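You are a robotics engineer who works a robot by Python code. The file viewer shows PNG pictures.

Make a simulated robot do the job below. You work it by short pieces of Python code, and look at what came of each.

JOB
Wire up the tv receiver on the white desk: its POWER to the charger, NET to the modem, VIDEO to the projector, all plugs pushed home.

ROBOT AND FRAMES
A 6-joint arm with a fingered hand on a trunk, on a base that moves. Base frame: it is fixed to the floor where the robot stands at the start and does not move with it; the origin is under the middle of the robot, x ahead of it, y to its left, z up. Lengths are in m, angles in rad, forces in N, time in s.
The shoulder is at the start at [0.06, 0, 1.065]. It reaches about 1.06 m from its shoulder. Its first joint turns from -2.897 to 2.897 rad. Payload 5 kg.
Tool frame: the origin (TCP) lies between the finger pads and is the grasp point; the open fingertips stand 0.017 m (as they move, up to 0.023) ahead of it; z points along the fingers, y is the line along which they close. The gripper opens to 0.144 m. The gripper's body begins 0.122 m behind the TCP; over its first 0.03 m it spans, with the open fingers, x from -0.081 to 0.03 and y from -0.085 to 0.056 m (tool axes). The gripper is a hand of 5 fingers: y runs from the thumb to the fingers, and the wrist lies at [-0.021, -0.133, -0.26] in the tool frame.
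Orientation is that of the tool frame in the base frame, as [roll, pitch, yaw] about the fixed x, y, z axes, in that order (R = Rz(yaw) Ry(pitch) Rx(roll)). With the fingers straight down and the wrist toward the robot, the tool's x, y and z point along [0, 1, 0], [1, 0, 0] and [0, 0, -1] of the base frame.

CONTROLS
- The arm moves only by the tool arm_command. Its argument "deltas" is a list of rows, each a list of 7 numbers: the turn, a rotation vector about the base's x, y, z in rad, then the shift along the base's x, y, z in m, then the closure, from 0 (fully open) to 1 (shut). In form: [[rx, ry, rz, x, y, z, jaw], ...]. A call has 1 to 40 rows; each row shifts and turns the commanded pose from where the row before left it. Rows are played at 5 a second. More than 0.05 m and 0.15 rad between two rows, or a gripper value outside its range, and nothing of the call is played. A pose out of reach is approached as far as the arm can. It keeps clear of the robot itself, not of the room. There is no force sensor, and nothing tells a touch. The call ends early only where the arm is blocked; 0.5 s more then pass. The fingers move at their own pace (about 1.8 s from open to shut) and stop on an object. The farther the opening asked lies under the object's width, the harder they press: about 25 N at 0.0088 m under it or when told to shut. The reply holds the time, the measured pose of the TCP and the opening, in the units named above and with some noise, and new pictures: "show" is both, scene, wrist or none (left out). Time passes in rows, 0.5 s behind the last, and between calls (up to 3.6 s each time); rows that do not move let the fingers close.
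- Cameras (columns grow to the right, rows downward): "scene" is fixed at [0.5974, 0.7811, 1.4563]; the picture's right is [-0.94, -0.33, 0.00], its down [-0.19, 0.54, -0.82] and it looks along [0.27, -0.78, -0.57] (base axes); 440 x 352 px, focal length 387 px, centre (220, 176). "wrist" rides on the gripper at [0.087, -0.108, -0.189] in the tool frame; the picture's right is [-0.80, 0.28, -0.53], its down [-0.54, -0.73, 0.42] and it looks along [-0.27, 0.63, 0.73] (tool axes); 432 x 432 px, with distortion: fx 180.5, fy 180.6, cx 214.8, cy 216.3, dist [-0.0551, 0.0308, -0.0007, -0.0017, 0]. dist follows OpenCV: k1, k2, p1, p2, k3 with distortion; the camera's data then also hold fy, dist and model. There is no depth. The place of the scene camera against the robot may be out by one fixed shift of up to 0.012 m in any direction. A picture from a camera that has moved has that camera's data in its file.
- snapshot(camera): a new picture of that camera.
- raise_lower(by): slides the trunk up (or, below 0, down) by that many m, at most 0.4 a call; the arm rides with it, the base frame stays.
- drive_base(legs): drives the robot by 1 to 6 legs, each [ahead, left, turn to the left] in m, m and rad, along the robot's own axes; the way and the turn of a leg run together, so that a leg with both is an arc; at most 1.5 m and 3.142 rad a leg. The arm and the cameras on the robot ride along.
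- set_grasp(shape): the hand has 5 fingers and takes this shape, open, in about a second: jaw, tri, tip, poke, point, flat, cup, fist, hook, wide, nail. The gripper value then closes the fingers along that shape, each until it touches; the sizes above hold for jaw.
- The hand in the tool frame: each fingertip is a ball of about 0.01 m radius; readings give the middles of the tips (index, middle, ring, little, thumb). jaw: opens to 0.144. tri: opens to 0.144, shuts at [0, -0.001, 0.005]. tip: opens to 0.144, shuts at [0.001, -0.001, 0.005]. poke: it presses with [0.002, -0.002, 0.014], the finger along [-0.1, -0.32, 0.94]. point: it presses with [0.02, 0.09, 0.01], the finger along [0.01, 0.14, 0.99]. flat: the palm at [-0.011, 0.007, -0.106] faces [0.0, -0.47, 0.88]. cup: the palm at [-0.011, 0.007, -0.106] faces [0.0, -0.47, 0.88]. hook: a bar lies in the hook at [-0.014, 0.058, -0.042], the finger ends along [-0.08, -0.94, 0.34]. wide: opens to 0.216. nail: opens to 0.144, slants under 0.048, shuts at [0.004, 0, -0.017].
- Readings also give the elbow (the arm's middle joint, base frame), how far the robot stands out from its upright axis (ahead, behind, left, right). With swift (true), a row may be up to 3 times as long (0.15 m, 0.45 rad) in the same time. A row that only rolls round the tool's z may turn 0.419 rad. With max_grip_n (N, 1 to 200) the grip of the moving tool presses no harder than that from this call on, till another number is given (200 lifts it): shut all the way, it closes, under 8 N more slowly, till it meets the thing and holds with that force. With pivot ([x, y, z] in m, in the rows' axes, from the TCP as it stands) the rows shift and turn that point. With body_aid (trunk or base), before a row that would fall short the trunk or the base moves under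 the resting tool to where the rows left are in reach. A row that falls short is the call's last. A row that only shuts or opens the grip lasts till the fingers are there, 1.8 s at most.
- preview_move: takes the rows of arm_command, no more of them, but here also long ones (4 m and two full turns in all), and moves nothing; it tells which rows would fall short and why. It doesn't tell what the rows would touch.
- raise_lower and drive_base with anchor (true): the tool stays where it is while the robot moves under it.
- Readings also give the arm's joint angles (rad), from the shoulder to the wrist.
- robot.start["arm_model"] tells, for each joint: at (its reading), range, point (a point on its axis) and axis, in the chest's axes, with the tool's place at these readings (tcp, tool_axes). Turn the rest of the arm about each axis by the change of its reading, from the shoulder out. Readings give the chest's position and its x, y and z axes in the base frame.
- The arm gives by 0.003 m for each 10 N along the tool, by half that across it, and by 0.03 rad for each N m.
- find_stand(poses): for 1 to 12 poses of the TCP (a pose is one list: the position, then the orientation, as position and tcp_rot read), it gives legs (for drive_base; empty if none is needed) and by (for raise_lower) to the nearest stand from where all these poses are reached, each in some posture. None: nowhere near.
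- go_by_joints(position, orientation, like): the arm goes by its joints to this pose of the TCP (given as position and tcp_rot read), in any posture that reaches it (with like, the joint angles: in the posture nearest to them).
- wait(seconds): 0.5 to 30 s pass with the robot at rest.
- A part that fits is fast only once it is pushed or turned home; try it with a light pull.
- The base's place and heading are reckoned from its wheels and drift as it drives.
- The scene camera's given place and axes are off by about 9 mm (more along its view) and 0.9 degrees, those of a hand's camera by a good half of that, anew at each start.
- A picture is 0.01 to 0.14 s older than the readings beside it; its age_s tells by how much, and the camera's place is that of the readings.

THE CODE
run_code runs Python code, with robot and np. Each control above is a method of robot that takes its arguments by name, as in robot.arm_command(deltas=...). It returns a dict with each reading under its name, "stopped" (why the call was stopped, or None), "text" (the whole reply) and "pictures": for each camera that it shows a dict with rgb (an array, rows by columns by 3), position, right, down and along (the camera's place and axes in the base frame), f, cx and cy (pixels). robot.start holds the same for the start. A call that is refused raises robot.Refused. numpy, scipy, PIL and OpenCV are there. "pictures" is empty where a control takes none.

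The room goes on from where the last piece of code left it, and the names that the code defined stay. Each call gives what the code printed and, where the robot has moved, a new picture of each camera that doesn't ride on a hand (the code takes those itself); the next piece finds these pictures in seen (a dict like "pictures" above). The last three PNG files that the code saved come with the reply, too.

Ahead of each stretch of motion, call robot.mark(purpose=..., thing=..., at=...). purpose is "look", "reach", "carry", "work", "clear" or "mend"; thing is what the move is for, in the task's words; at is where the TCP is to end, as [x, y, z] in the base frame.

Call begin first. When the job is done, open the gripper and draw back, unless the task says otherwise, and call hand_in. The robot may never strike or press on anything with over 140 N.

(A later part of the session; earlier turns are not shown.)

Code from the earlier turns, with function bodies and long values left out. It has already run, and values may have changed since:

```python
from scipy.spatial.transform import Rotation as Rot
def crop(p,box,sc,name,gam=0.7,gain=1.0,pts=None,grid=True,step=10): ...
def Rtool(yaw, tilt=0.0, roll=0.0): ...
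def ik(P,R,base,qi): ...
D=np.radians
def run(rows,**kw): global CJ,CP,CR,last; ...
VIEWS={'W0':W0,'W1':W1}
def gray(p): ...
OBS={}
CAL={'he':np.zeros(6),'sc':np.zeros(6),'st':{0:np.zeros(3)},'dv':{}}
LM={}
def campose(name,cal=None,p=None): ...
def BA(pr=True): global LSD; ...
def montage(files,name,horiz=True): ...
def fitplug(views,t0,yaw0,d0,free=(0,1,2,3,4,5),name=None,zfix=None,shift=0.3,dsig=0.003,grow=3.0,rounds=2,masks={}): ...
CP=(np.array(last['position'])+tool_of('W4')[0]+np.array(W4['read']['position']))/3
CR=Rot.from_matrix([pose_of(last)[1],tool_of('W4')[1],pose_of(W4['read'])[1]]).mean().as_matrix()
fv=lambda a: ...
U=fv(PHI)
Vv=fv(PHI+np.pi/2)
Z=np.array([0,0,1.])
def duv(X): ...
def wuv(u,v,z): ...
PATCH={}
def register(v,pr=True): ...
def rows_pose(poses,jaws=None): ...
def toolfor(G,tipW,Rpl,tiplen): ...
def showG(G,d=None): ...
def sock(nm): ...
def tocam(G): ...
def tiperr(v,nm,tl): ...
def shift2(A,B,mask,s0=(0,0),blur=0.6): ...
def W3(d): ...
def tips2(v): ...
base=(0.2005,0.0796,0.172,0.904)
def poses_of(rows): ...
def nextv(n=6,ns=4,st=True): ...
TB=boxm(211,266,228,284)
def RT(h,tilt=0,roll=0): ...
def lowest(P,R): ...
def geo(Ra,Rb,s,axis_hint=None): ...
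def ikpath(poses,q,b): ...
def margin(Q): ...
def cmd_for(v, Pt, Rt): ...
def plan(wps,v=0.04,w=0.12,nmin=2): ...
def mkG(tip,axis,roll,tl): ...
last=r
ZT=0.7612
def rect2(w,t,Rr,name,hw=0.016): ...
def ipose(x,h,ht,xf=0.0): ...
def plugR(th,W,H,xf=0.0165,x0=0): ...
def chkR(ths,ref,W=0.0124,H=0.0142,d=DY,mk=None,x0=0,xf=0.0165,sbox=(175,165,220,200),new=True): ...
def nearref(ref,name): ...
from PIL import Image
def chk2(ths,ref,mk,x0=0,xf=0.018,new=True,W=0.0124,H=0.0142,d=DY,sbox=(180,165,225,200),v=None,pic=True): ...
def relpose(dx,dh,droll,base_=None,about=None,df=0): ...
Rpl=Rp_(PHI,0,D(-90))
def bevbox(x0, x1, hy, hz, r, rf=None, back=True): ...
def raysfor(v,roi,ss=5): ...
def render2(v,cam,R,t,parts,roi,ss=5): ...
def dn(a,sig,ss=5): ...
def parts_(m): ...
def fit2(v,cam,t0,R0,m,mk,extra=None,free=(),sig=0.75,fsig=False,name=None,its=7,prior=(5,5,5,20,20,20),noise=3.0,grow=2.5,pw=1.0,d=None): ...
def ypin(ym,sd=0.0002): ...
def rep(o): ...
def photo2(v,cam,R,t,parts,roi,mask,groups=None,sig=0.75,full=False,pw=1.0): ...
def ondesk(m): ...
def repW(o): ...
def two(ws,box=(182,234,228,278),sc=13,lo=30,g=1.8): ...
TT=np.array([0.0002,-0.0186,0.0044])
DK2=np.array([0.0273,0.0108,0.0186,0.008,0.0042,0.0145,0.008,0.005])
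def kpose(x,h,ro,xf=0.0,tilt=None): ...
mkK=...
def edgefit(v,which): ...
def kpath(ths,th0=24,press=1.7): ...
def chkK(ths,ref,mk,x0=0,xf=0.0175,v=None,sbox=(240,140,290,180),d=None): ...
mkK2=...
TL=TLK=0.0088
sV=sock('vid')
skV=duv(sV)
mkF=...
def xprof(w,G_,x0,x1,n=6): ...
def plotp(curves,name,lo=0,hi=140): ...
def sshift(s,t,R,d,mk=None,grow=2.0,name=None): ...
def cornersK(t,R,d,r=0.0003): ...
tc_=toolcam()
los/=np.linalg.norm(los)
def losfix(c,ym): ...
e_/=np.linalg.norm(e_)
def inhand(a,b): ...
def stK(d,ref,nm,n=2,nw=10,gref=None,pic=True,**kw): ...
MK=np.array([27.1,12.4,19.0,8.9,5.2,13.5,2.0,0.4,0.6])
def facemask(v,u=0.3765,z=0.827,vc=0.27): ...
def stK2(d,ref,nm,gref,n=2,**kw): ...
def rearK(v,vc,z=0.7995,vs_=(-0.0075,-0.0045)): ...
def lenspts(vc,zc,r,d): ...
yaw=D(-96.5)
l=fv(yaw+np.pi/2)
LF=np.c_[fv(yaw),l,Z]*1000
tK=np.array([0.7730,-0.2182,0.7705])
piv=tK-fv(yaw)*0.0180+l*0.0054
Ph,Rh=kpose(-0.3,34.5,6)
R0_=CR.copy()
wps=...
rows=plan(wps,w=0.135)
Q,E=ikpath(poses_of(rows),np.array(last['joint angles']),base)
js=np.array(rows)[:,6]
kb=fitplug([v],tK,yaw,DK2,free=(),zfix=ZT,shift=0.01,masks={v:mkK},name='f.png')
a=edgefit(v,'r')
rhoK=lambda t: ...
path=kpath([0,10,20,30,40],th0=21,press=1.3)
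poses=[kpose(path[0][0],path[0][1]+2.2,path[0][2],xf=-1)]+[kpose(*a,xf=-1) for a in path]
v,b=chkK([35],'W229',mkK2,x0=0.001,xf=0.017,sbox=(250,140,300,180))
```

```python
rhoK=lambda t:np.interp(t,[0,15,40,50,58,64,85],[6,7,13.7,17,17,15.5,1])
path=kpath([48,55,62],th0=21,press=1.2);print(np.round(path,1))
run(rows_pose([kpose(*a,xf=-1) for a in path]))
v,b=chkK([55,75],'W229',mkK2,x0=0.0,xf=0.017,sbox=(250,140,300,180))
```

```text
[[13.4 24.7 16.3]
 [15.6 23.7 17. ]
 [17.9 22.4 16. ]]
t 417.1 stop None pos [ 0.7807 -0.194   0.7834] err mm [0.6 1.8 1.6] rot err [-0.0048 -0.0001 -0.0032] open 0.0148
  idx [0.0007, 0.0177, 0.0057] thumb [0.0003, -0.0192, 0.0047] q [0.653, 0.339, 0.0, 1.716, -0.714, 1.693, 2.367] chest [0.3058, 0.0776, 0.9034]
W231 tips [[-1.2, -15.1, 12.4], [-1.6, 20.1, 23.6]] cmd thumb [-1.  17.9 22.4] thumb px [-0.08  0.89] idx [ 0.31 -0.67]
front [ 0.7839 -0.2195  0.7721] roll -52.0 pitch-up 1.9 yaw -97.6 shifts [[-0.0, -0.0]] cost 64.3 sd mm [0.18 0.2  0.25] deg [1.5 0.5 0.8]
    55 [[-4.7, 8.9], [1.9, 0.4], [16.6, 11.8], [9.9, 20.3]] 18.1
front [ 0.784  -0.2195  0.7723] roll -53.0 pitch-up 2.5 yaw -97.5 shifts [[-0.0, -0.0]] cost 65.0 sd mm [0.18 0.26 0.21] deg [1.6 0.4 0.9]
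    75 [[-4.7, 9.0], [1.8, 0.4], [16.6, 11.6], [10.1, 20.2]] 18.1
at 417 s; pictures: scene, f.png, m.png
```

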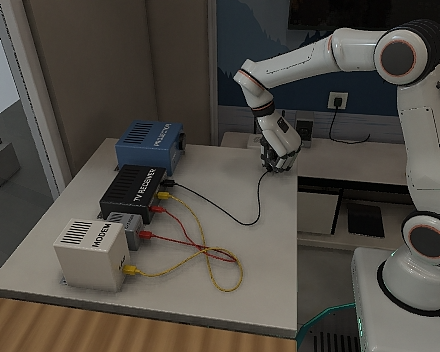

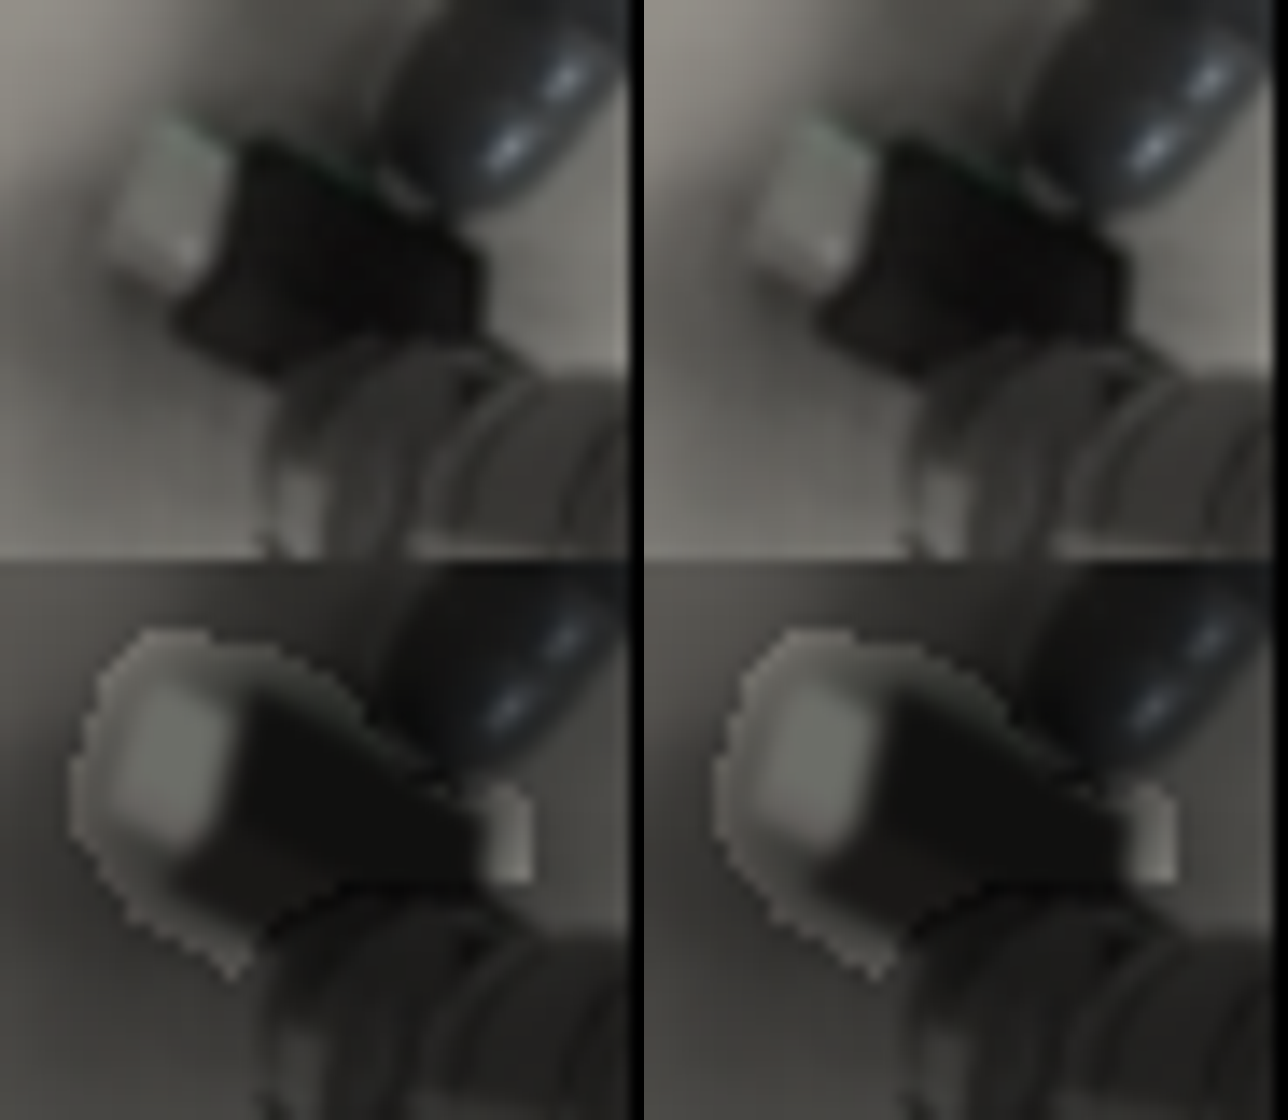

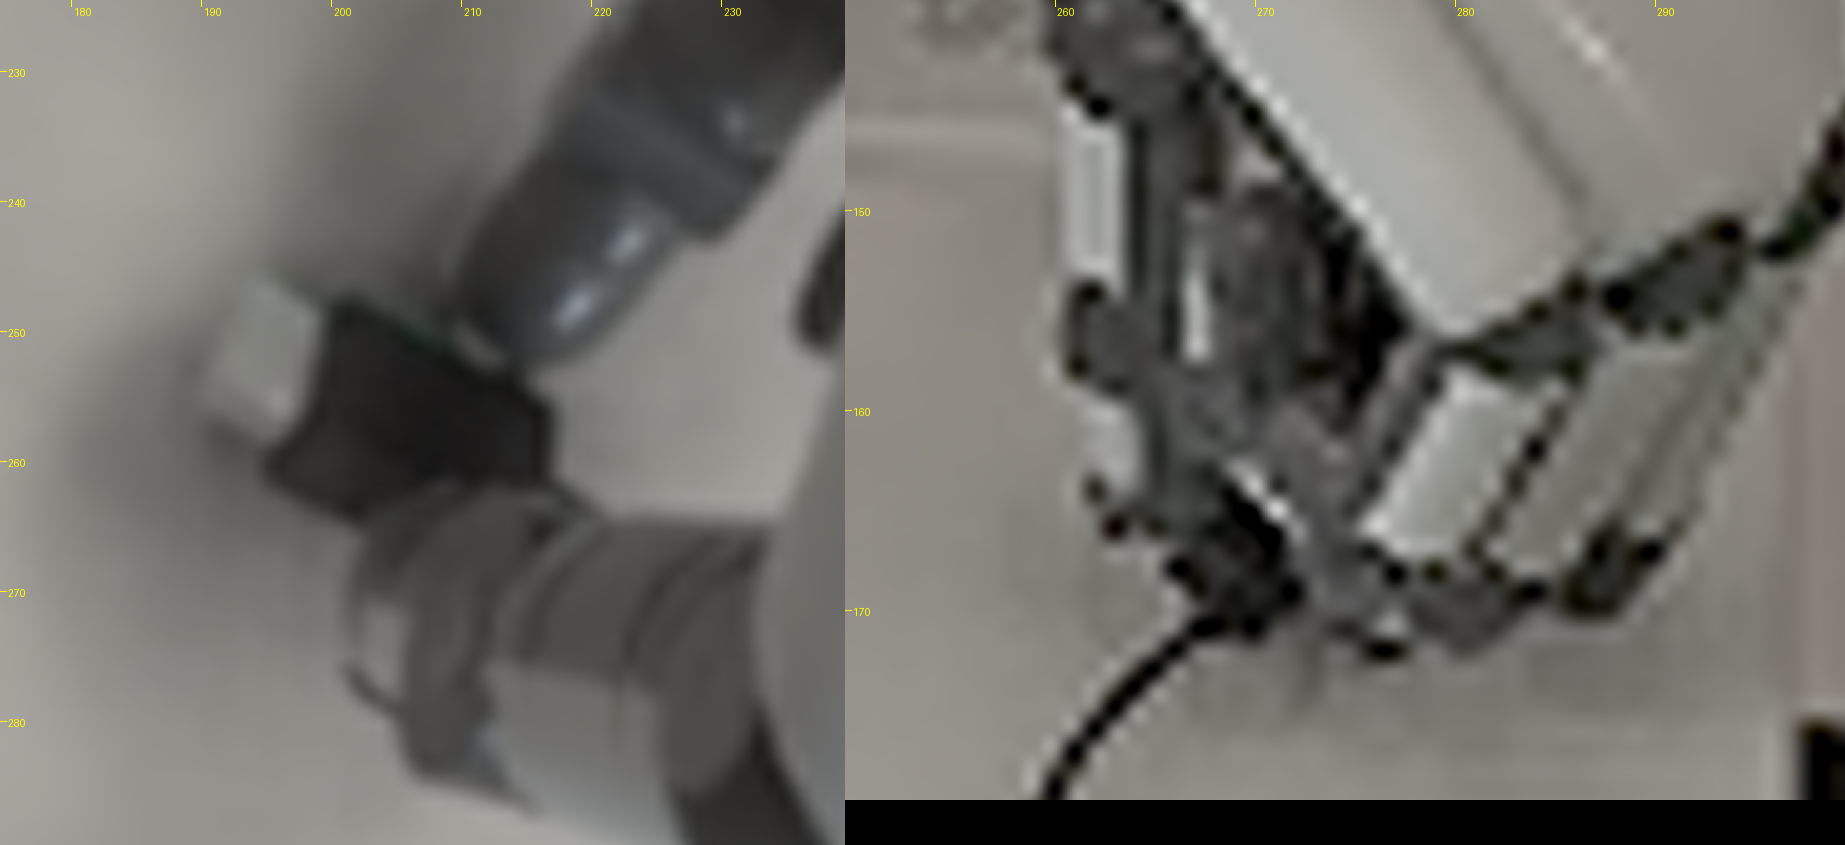

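```python
B0=(CP.copy(),CR.copy());TTn=TT.copy()
poses=[relpose(*a,base_=B0) for a in [(2.2,-2.1,-2.2),(4.0,-4.3,-6.2),(5.5,-6.5,-10.2),(6.6,-8.6,-14.2)]]
run(rows_pose(poses))
v,b=chkK([70,88],'W229',mkK2,x0=0.0,xf=0.017,sbox=(250,140,300,180))
```

```text
t 418.4 stop None pos [ 0.7882 -0.195   0.7815] err mm [1.2 1.6 3.6] rot err [-0.0046  0.0011 -0.002 ] open 0.0165
  idx [0.0003, 0.016, 0.0059] thumb [0.0003, -0.0192, 0.0047] q [0.609, 0.553, 0.0, 1.461, -0.967, 2.093, 2.176] chest [0.3058, 0.0777, 0.9035]
W232 tips [[-1.3, -9.0, 14.0], [-1.4, 26.1, 16.3]] cmd thumb [-1.  24.5 13.8] thumb px [-0.09  0.81] idx [0.21 0.38]
front [ 0.7864 -0.2187  0.7697] roll -61.4 pitch-up 0.0 yaw -99.1 shifts [[0.0, 0.0]] cost 682.1 sd mm [0.08 0.17 0.18] deg [0.6 0.3 0.4]
    70 [[-2.0, 8.8], [3.2, -0.7], [19.5, 8.2], [14.3, 17.7]] 16.9
front [ 0.7876 -0.2189  0.77  ] roll -75.9 pitch-up 4.0 yaw -96.9 shifts [[-0.02, 0.0]] cost 612.0 sd mm [0.11 0.23 0.18] deg [0.6 0.3 0.5]
    88 [[-1.1, 10.6], [1.6, 0.1], [19.6, 4.6], [17.0, 15.1]] 17.1
at 418 s; pictures: scene, f.png, m.png
```

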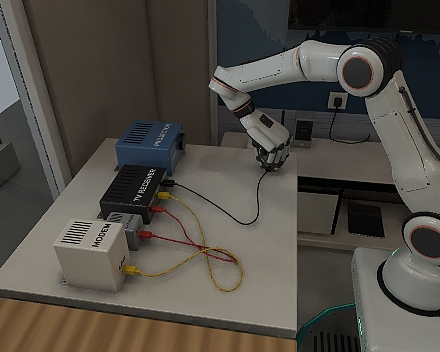

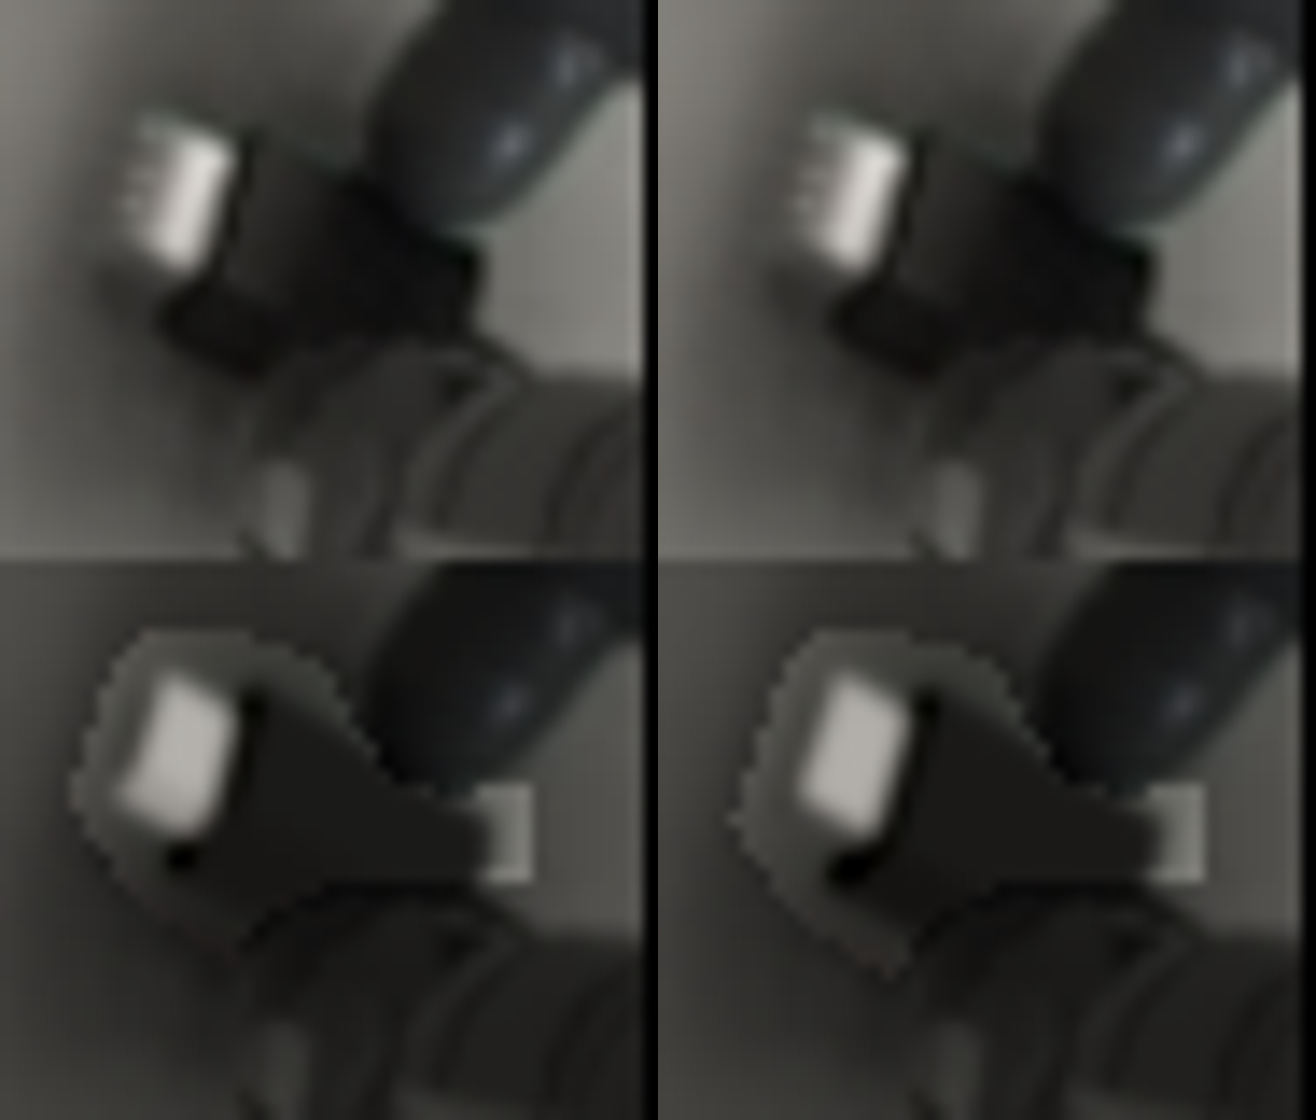

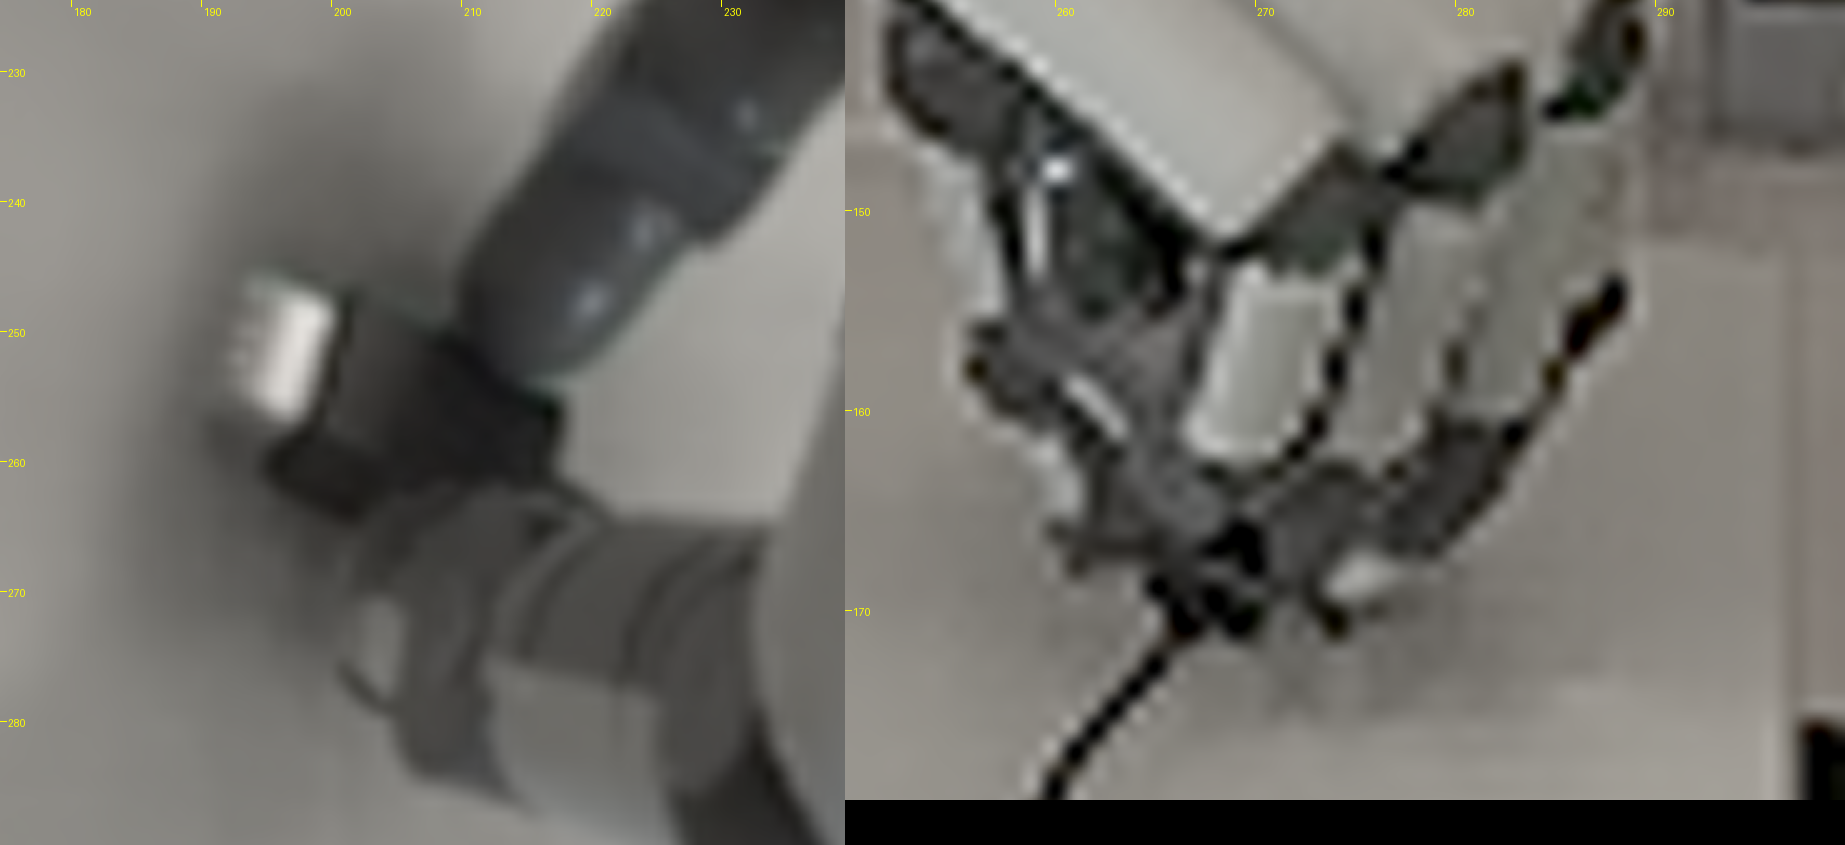

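```python
mid=np.array([0.0007,-0.0006,0.0060]);poses=[]
for s_ in (0.15,0.5,0.8,1.0):
    R=Rot.from_rotvec(-l*D(13*s_)).as_matrix()@CR;poses.append((CP+CR@mid-R@mid-Z*0.0008*min(1,2*s_)+l*0.0012*min(1,2*s_),R))
robot.mark(purpose='reach',thing='pinch the second black video plug',at=poses[-1][0].tolist())
run(rows_pose(poses),max_grip_n=2)
v,b=chkK([70,88],'W229',mkK2,x0=0.001,xf=0.017,sbox=(250,140,300,180))
```

```text
t 419.7 stop None pos [ 0.7889 -0.1951  0.7769] err mm [0.6 0.4 0.2] rot err [-0.0018  0.0003 -0.0022] open 0.0154
  idx [0.0008, 0.0178, 0.006] thumb [0.0, -0.0186, 0.0051] q [0.517, 0.538, 0.0, 1.536, -1.052, 2.012, 2.435] chest [0.3061, 0.0776, 0.9033]
W233 tips [[0.0, -10.4, 11.4], [-1.1, 26.0, 13.0]] cmd thumb [-1.4 25.7 12.8] thumb px [0.12 0.04] idx [ 0.76 -0.04]
front [ 0.7868 -0.2198  0.7682] roll -87.0 pitch-up 2.3 yaw -95.7 shifts [[-0.0, -0.0]] cost 108.9 sd mm [0.16 0.42 0.5 ] deg [3.1 0.4 0.8]
    70 [[-1.3, 11.2], [-0.7, 0.5], [17.9, 1.4], [17.3, 12.2]] 18.0
front [ 0.7867 -0.2198  0.768 ] roll -89.7 pitch-up 2.8 yaw -95.6 shifts [[-0.0, -0.0]] cost 107.4 sd mm [0.15 0.56 0.37] deg [3.  0.4 0.9]
    88 [[-1.2, 11.3], [-1.1, 0.5], [17.5, 0.6], [17.4, 11.4]] 18.1
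at 420 s; pictures: scene, f.png, m.png
```

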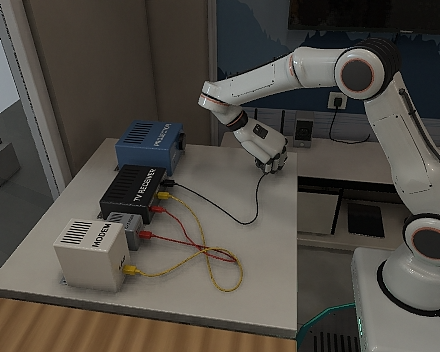

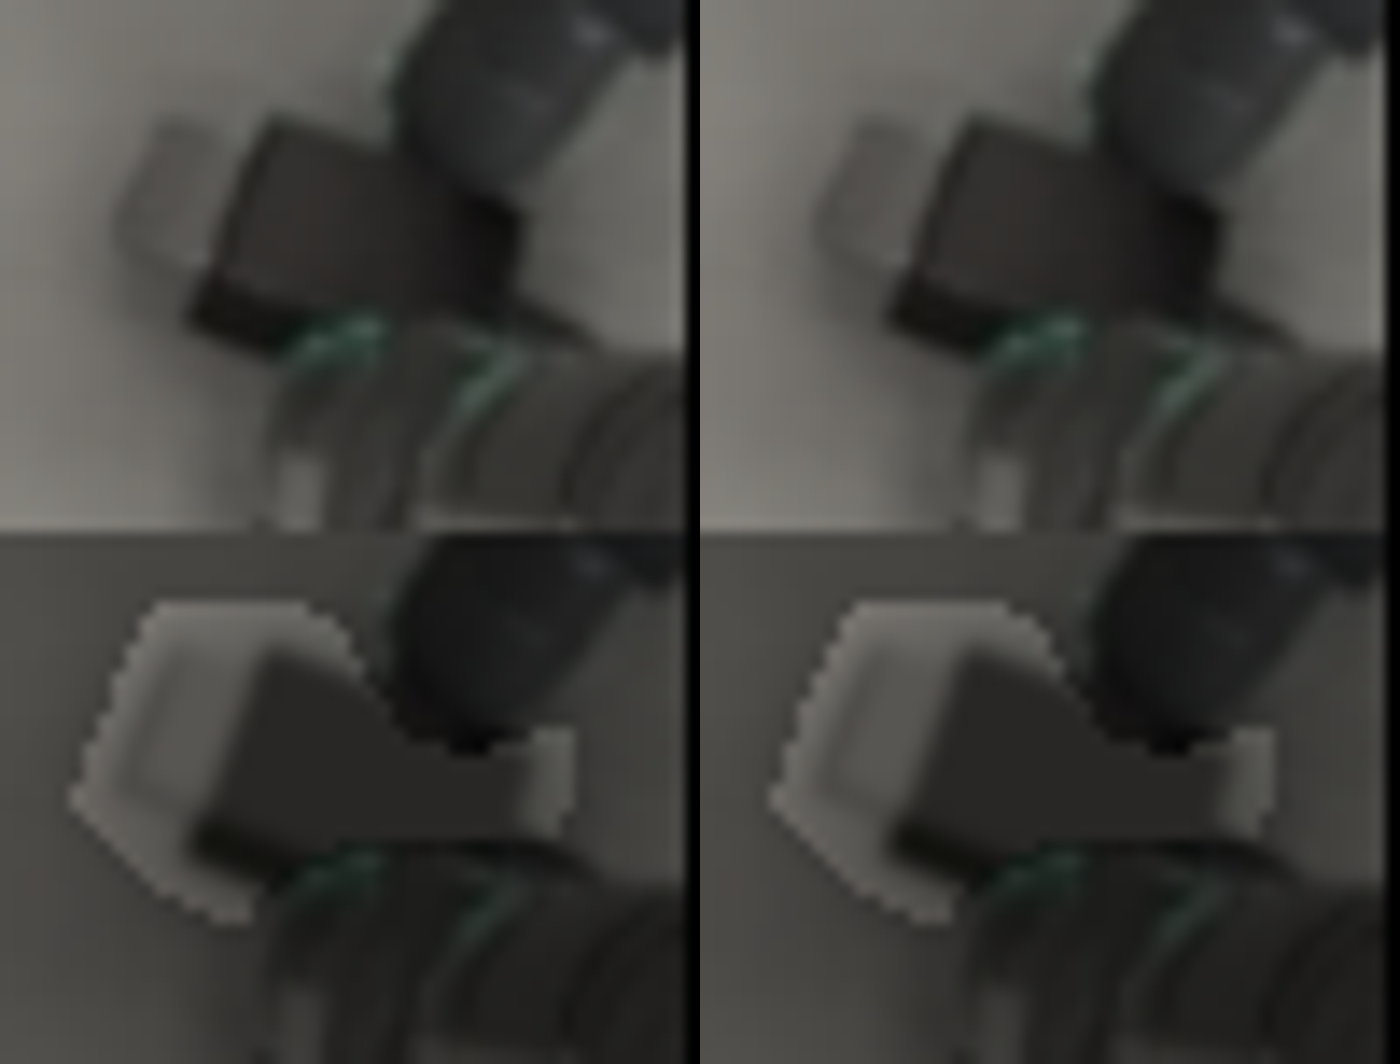

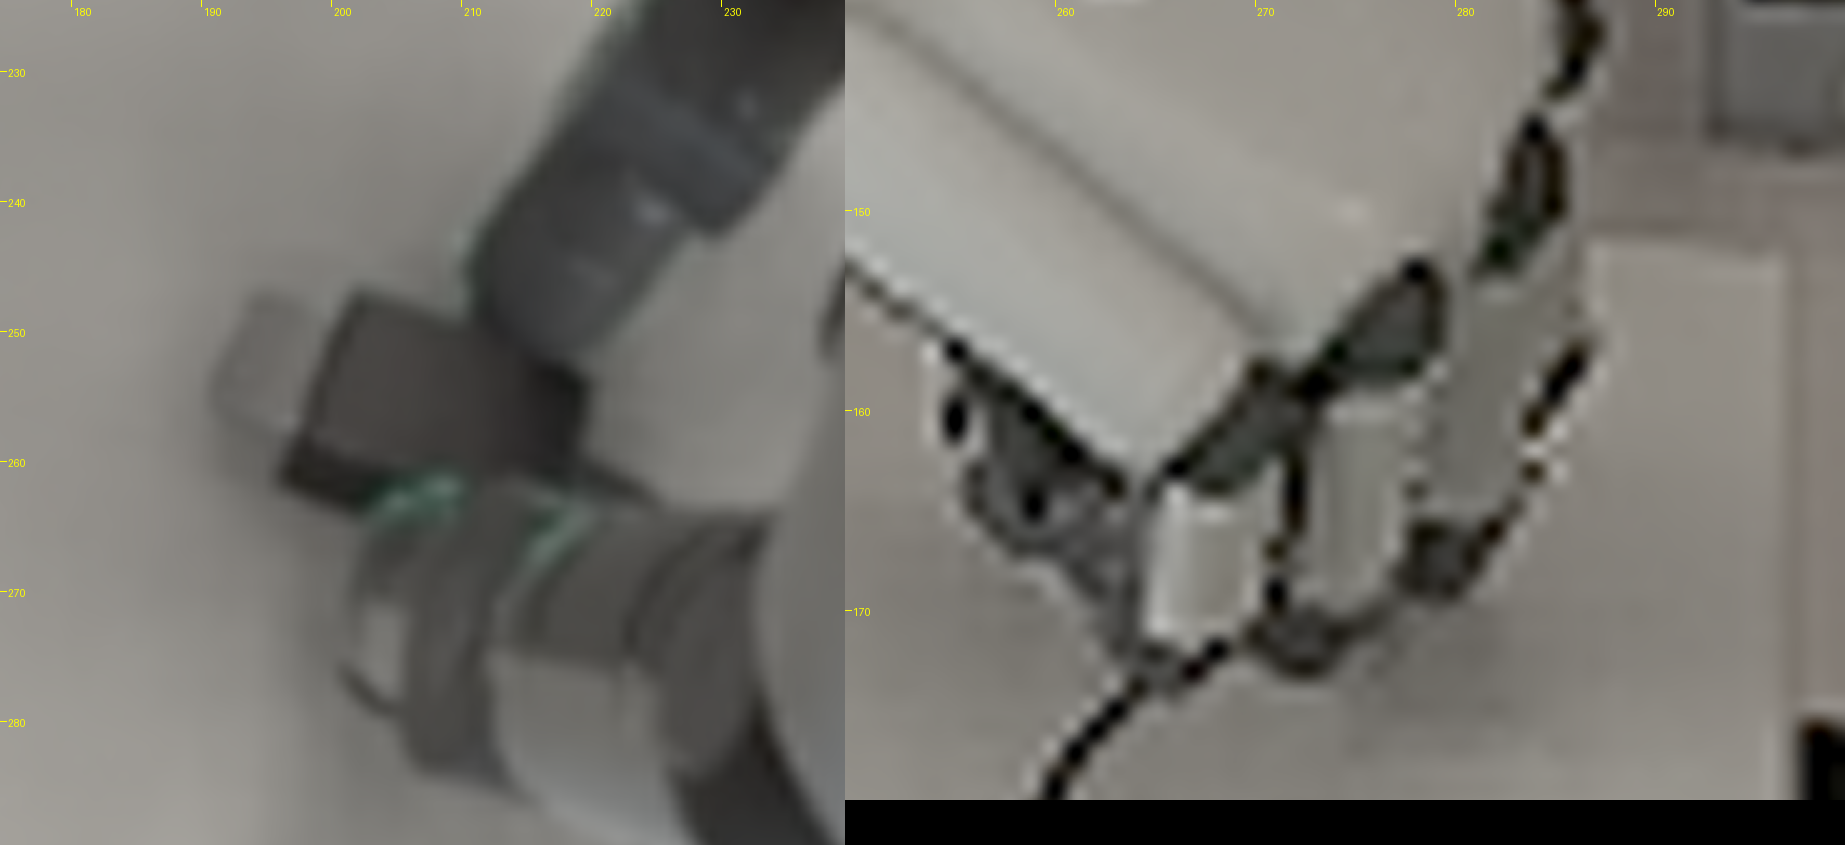

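```python
robot.mark(purpose='carry',thing='black video plug to the projector socket',at=(CP+Z*0.028).tolist())
run([[0,0,0,0,0,-0.0005,1.0],[0,0,0,0,0,0,1.0],[0,0,0,0,0,0.003,1.0],[0,0,0,*(W3(np.array([0.001,0.0005,0.008]))),1.0],[0,0,0,*(W3(np.array([0.004,0.001,0.012]))),1.0],[0,0,0,*(W3(np.array([0.004,0.0005,0.005]))),1.0]],max_grip_n=6)
v=nextv(20,10);CAL['dv'][v]=np.zeros(6)
crop(VIEWS['W213'],(180,235,235,280),16,'a.png',gam=0.55);crop(VIEWS[v],(180,235,235,280),16,'b.png',gam=0.55);montage(['a.png','b.png'],'m.png')
for w in ['W213','W233',v]:
    a_=np.array([0.965,0.01,0.26]);G0=mkG(np.array([16.0 if w=='W213' else 17.3,-0.8,15.3])+a_*8.8,a_,6,TL)
    o=fit2(w,tc_,*G0,MK,mkF,extra=ypin(-0.001),its=8,noise=2.5);print(w,end=' ');rep(o)
```

```text
t 421.6 stop None pos [ 0.7979 -0.1905  0.803 ] err mm [ 1.1  1.4 -1.2] rot err [-0.0018  0.0003 -0.0022] open 0.0157
  idx [0.0006, 0.0167, 0.006] thumb [0.0006, -0.0189, 0.0029] q [0.504, 0.527, 0.0, 1.487, -1.098, 2.103, 2.37] chest [0.3061, 0.0776, 0.9034]
W213 front [16.09 -0.86 14.82] axis [0.976 0.003 0.217] roll 4.3 pinch [ 0.   -0.9  11.24] tip [24.68 -0.83 16.73] sig 0.75 cost 207.3 rms 1.36 [27.1 12.4 19.   8.9  5.2 13.5  2.   0.4  0.6] [0.04 0.07 0.05 0.58 0.12 0.26]
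W233 front [16.66 -1.07 15.59] axis [ 0.944 -0.004  0.331] roll 6.5 pinch [ 0.   -1.    9.75] tip [24.97 -1.11 18.5 ] sig 0.75 cost 154.9 rms 1.15 [27.1 12.4 19.   8.9  5.2 13.5  2.   0.4  0.6] [0.04 0.08 0.07 0.66 0.24 0.38]
W234 front [17.12 -1.16 15.6 ] axis [ 0.958 -0.006  0.287] roll 4.7 pinch [ 0.   -1.05 10.47] tip [25.55 -1.22 18.12] sig 0.75 cost 288.1 rms 1.57 [27.1 12.4 19.   8.9  5.2 13.5  2.   0.4  0.6] [0.04 0.06 0.05 0.41 0.17 0.25]
at 422 s; pictures: scene, m.png
```

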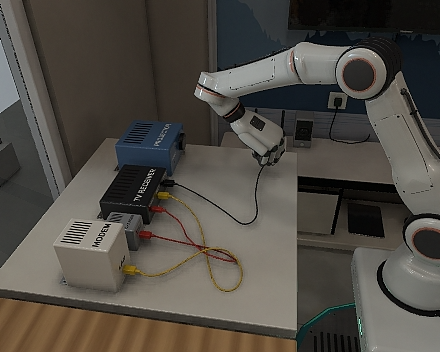

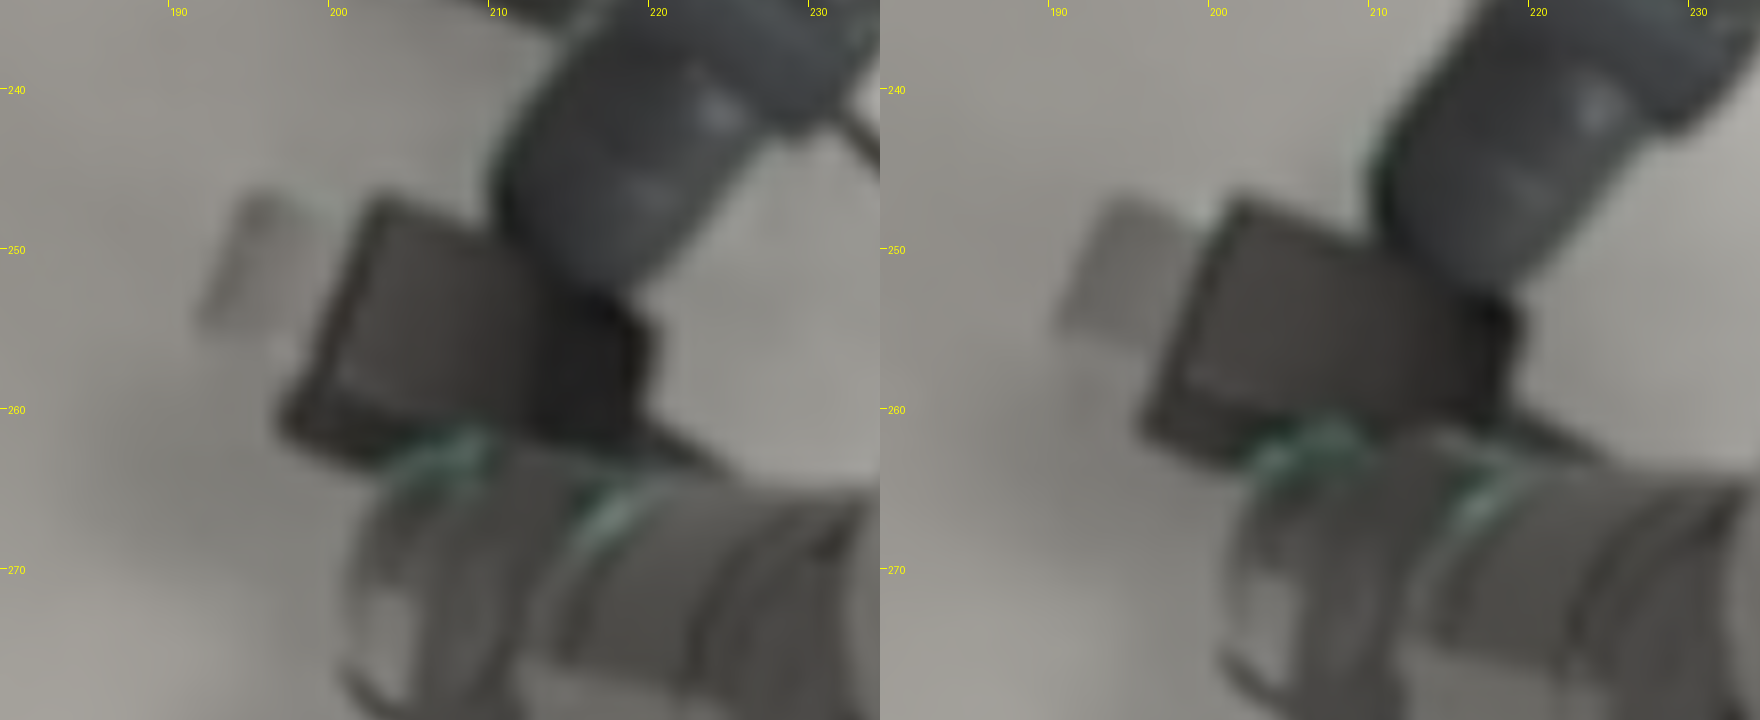

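```python
G=mkG((25.9,-1.6,17.2),(0.96,-0.005,0.28),5.0,TL);GC=tocam(G);showG(G)
sP=sock('pvid');skP=duv(sP);print(skP)
Pt,Rt=toolfor(G,sP-U*0.027+Z*0.002+Vv*0.003,Rpl,TL);Pc,Rc_=cmd_for(v,Pt,Rt)
R0_=CR.copy()
wps=[(wuv(0.15,0.125,0.82),geo(R0_,Rc_,0.3),1.0),(wuv(0.235,0.145,0.822),geo(R0_,Rc_,0.78),1.0),(Pc-U*0.024+Z*0.004-Vv*0.002,geo(R0_,Rc_,0.985),1.0),(Pc,Rc_,1.0,0.014)]
rows=plan(wps,v=0.028,w=0.12);print(len(rows),duv(Pc))
Q,E=ikpath(poses_of(rows),np.array(last['joint angles']),base);print(margin(Q),Q[-1].round(2),np.abs(E).max())
print([tuple(float(a) for a in lowest(*p)) for p in poses_of(rows)])
for tl_ in (16,27):
    q_,e=ik(Pc+U*0.04,RT(0,tl_,-5),base,Q[-1]);print(tl_,q_.round(2),margin(q_[None]),np.abs(e).max().round(4))
print(robot.preview_move(deltas=rows)['text'])
```

```text
G front mm [17.45 -1.56 14.74] axis [ 0.96  -0.005  0.28 ] wide [ 0.019 -0.996 -0.082]
[0.378      0.16111233 0.79361464]
19 [0.32151749 0.16614547 0.80494843]
[2.37 1.53 0.71 1.63 0.78 0.66] [ 0.31  0.36  0.    1.77 -1.2   0.86  1.76] 3.5198545355594223e-09
[(0.031, 0.306), (0.035, 0.305), (0.04, 0.301), (0.043, 0.307), (0.045, 0.312), (0.046, 0.314), (0.047, 0.313), (0.047, 0.317), (0.048, 0.324), (0.048, 0.329), (0.048, 0.333), (0.048, 0.336), (0.047, 0.339), (0.046, 0.343), (0.041, 0.346), (0.036, 0.352), (0.033, 0.362), (0.03, 0.373), (0.029, 0.379)]
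16 [ 0.28  0.47  0.    1.61 -1.18  0.93  1.71] [2.58 1.59 0.95 1.68 1.93 1.29] 0.0
27 [ 0.31  0.39  0.    1.79 -1.34  0.69  2.1 ] [2.55 1.67 0.77 1.52 2.17 0.9 ] 0.0
every row is in reach
fingertips at the last pose, as now bent (base frame): [[1.018, -0.129, 0.802], [0.976, -0.109, 0.881], [0.951, -0.112, 0.882], [0.933, -0.114, 0.885], [1.01, -0.094, 0.8]]
at 422 s; pictures: scene
```

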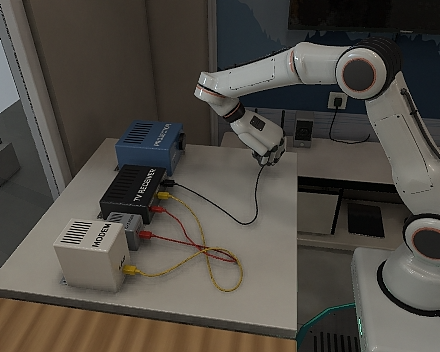

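```python
robot.mark(purpose='carry',thing='black video plug to the projector socket',at=Pc.tolist())
run(rows)
v=nextv(20,24);register(v);tiperr(v,'pvid',TL);s='S'+v[1:]
Image.fromarray(np.clip(VIEWS[v]['rgb'],0,255).astype(np.uint8)).resize((1080,1080),Image.LANCZOS).save('w.png')
crop(VIEWS[v],(150,215,235,280),11,'a.png',gam=0.55);crop(VIEWS[s],(160,135,220,180),16,'b.png',gam=0.6);montage(['a.png','b.png'],'m.png')
print([k for k in OBS if v in OBS[k]])
```

```text
t 425.7 stop None pos [ 1.0135 -0.1116  0.8053] err mm [1.8 2.7 0.4] rot err [ 0.0002  0.0018 -0.0028] open 0.0157
  idx [0.0002, 0.0172, 0.0061] thumb [0.0, -0.0179, 0.0037] q [0.307, 0.36, 0.0, 1.766, -1.196, 0.871, 1.759] chest [0.3062, 0.0779, 0.9034]
W235 n 11 rms 0.011 dv [ 0.2  1.1  1.5 -0.5 -0.4  0.4] TCP [ 1.0137 -0.1191  0.8058] vs cmd [ 2.  -4.8  0.9] [-0.0007  0.0032 -0.0104]
W235 tip-socket (u,v,z) mm [-25.8    0.71   2.74] rot about U,V,Z deg [0.1 0.2 0.1]
['recD', 'prjC', 'prjD', 'prjE', 'prjF', 'prjG', 'recF', 'recG', 'prjH', 'prjI', 'prjJ']
at 426 s; pictures: scene, w.png, m.png
```

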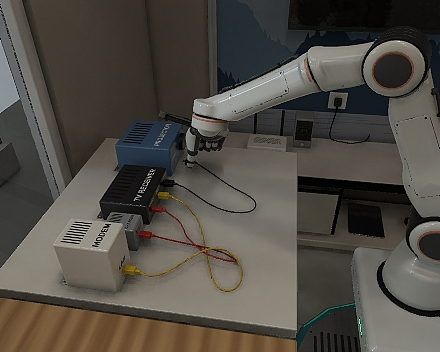

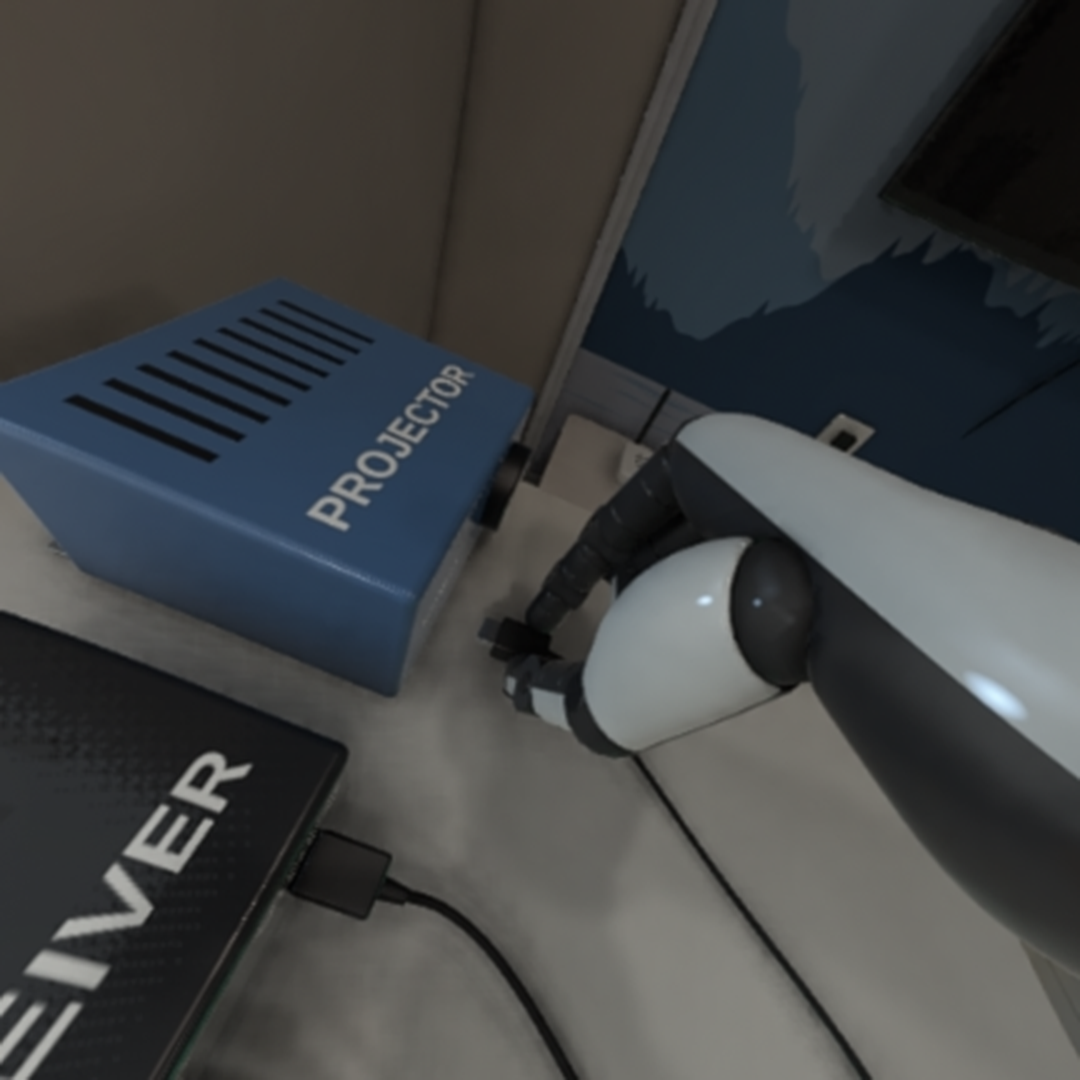

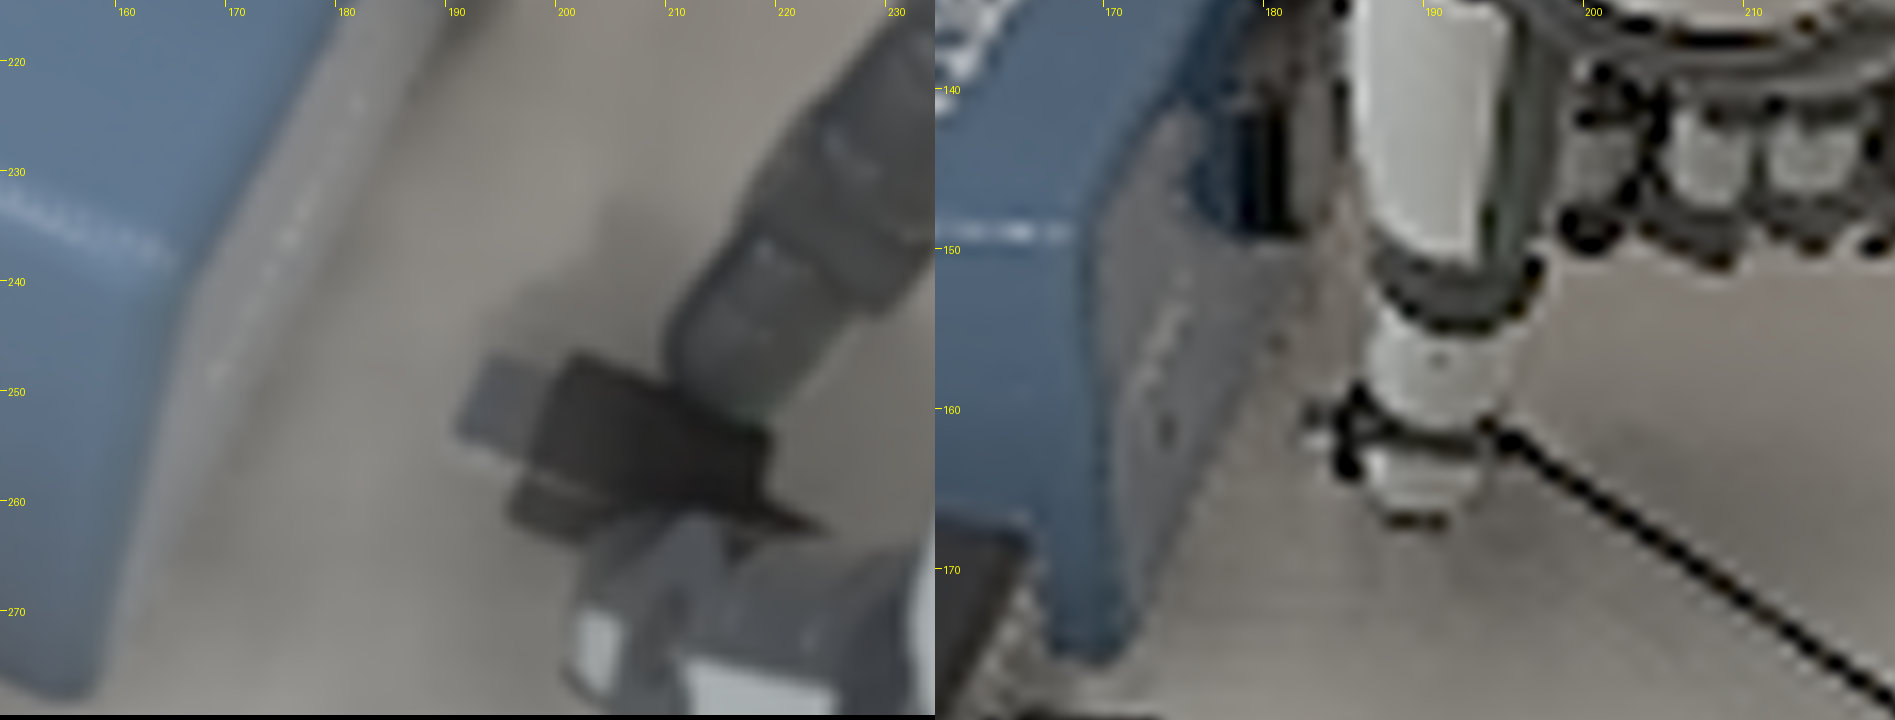

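```python
v='W235'
for k in [k for k in OBS if v in OBS[k]]+['pvidT','pvidS','vidT']:
    if k in LM: print(k,duv(LM[k]).round(4),(LSD[k]*1000).round(2),len(OBS[k]),list(OBS[k])[-6:],PATCH[k]['ref'] if k in PATCH else None)
o=fit2(v,campose(v),sV,Rpl,MK,facemask(v,u=0.376,vc=0.29),extra=lambda t,R:[(t[2]-sV[2])/0.00005],its=8,noise=2.5,name='f1.png',prior=(5,5,5,0.1,1,0.1),free=(0,1,2,6));repW(o);print('K1 - socket',((duv(o[0])-skV)*1000).round(2));oK1=o
rs=[]
for c in (-0.12,-0.06,0.0):
    dR=Rot.from_rotvec(e_*(c-G[1][:,0]@los)).as_matrix();p0=G[0]-G[1][:,0]*0.017
    o=fit2(v,tc_,p0+dR@(G[0]-p0),dR@G[1],MK,mkF,extra=losfix(c,-0.001),its=5,noise=2.5,free=(0,3),name='f2.png');print(c,end=' ');rep(o);rs.append(o)
montage(['f1.png','f2.png'],'f.png')
```

```text
recD [0.4115 0.272  0.8268] [0.56 0.55 0.62] 38 ['W188', 'W191', 'W214', 'W215', 'W216', 'W235'] W129
prjC [0.4212 0.1647 0.8617] [0.65 0.62 0.64] 24 ['W134', 'W153', 'W214', 'W215', 'W216', 'W235'] W129
prjD [0.4212 0.1146 0.8617] [0.71 0.67 0.65] 20 ['W134', 'W153', 'W214', 'W215', 'W216', 'W235'] W129
prjE [0.4212 0.0695 0.8617] [0.77 0.76 0.66] 18 ['W134', 'W153', 'W214', 'W215', 'W216', 'W235'] W129
prjF [0.4684 0.1547 0.8618] [0.72 0.68 0.64] 24 ['W134', 'W153', 'W214', 'W215', 'W216', 'W235'] W129
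prjG [0.4684 0.0844 0.8617] [0.8  0.76 0.65] 17 ['W134', 'W153', 'W214', 'W215', 'W216', 'W235'] W129
recF [0.4113 0.264  0.8268] [0.57 0.55 0.62] 29 ['W188', 'W191', 'W214', 'W215', 'W216', 'W235'] W129
recG [0.4114 0.2859 0.8268] [0.56 0.54 0.62] 25 ['W188', 'W191', 'W214', 'W215', 'W216', 'W235'] W129
prjH [0.4211 0.1719 0.8617] [0.65 0.62 0.64] 15 ['W134', 'W153', 'W214', 'W215', 'W216', 'W235'] W129
prjI [0.4211 0.152  0.8617] [0.67 0.63 0.64] 15 ['W134', 'W153', 'W214', 'W215', 'W216', 'W235'] W129
prjJ [0.421  0.1329 0.8618] [0.69 0.66 0.64] 14 ['W134', 'W153', 'W214', 'W215', 'W216', 'W235'] W129
pvidT [0.378  0.1634 0.8157] [0.62 0.59 0.63] 18 ['W16', 'W17', 'W21', 'W37', 'W38', 'W102'] W6
pvidS [0.3779 0.1636 0.7955] [0.63 0.6  0.64] 15 ['W14', 'W15', 'W21', 'W37', 'W38', 'W102'] W6
vidT [0.3781 0.2752 0.8157] [0.55 0.52 0.63] 18 ['W17', 'W21', 'W27', 'W37', 'W38', 'W102'] W6
front [1.0481 0.0017 0.794 ] roll -89.5 pitch-up 0.1 yaw 10.3 cost 2297.5 rms 2.74 [27.93 13.06 18.85  8.9   5.2  13.5   1.6   0.4   0.6 ] [0.03 0.04 0.01 0.05 0.05 0.09 0.04 0.15 0.02 0.05]
K1 - socket [0.57 0.21 0.03]
-0.12 front [17.54 -1.84 14.63] axis [ 0.972 -0.041  0.232] roll 6.7 pinch [ 0.   -1.09 10.43] tip [26.09 -2.2  16.67] sig 0.75 cost 150.7 rms 1.14 [27.13 12.4  19.    8.59  5.2  13.5   2.    0.4   0.6 ] [0.06 0.07 0.05 0.51 0.13 0.09 0.15 0.13]
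-0.06 front [17.29 -1.59 15.24] axis [ 0.957 -0.026  0.29 ] roll 6.0 pinch [ 0.   -1.13 10.01] tip [25.71 -1.82 17.79] sig 0.75 cost 142.1 rms 1.10 [27.12 12.4  19.    8.87  5.2  13.5   2.    0.4   0.6 ] [0.05 0.05 0.04 0.43 0.12 0.08 0.11 0.12]
0.0 front [17.08 -1.11 16.21] axis [ 0.94  -0.     0.341] roll 5.8 pinch [ 0.   -1.11 10.  ] tip [25.36 -1.11 19.21] sig 0.75 cost 140.6 rms 1.10 [27.18 12.4  19.    8.88  5.2  13.5   2.    0.4   0.6 ] [0.06 0.07 0.05 0.36 0.11 0.07 0.13 0.15]
at 426 s; pictures: f.png
```

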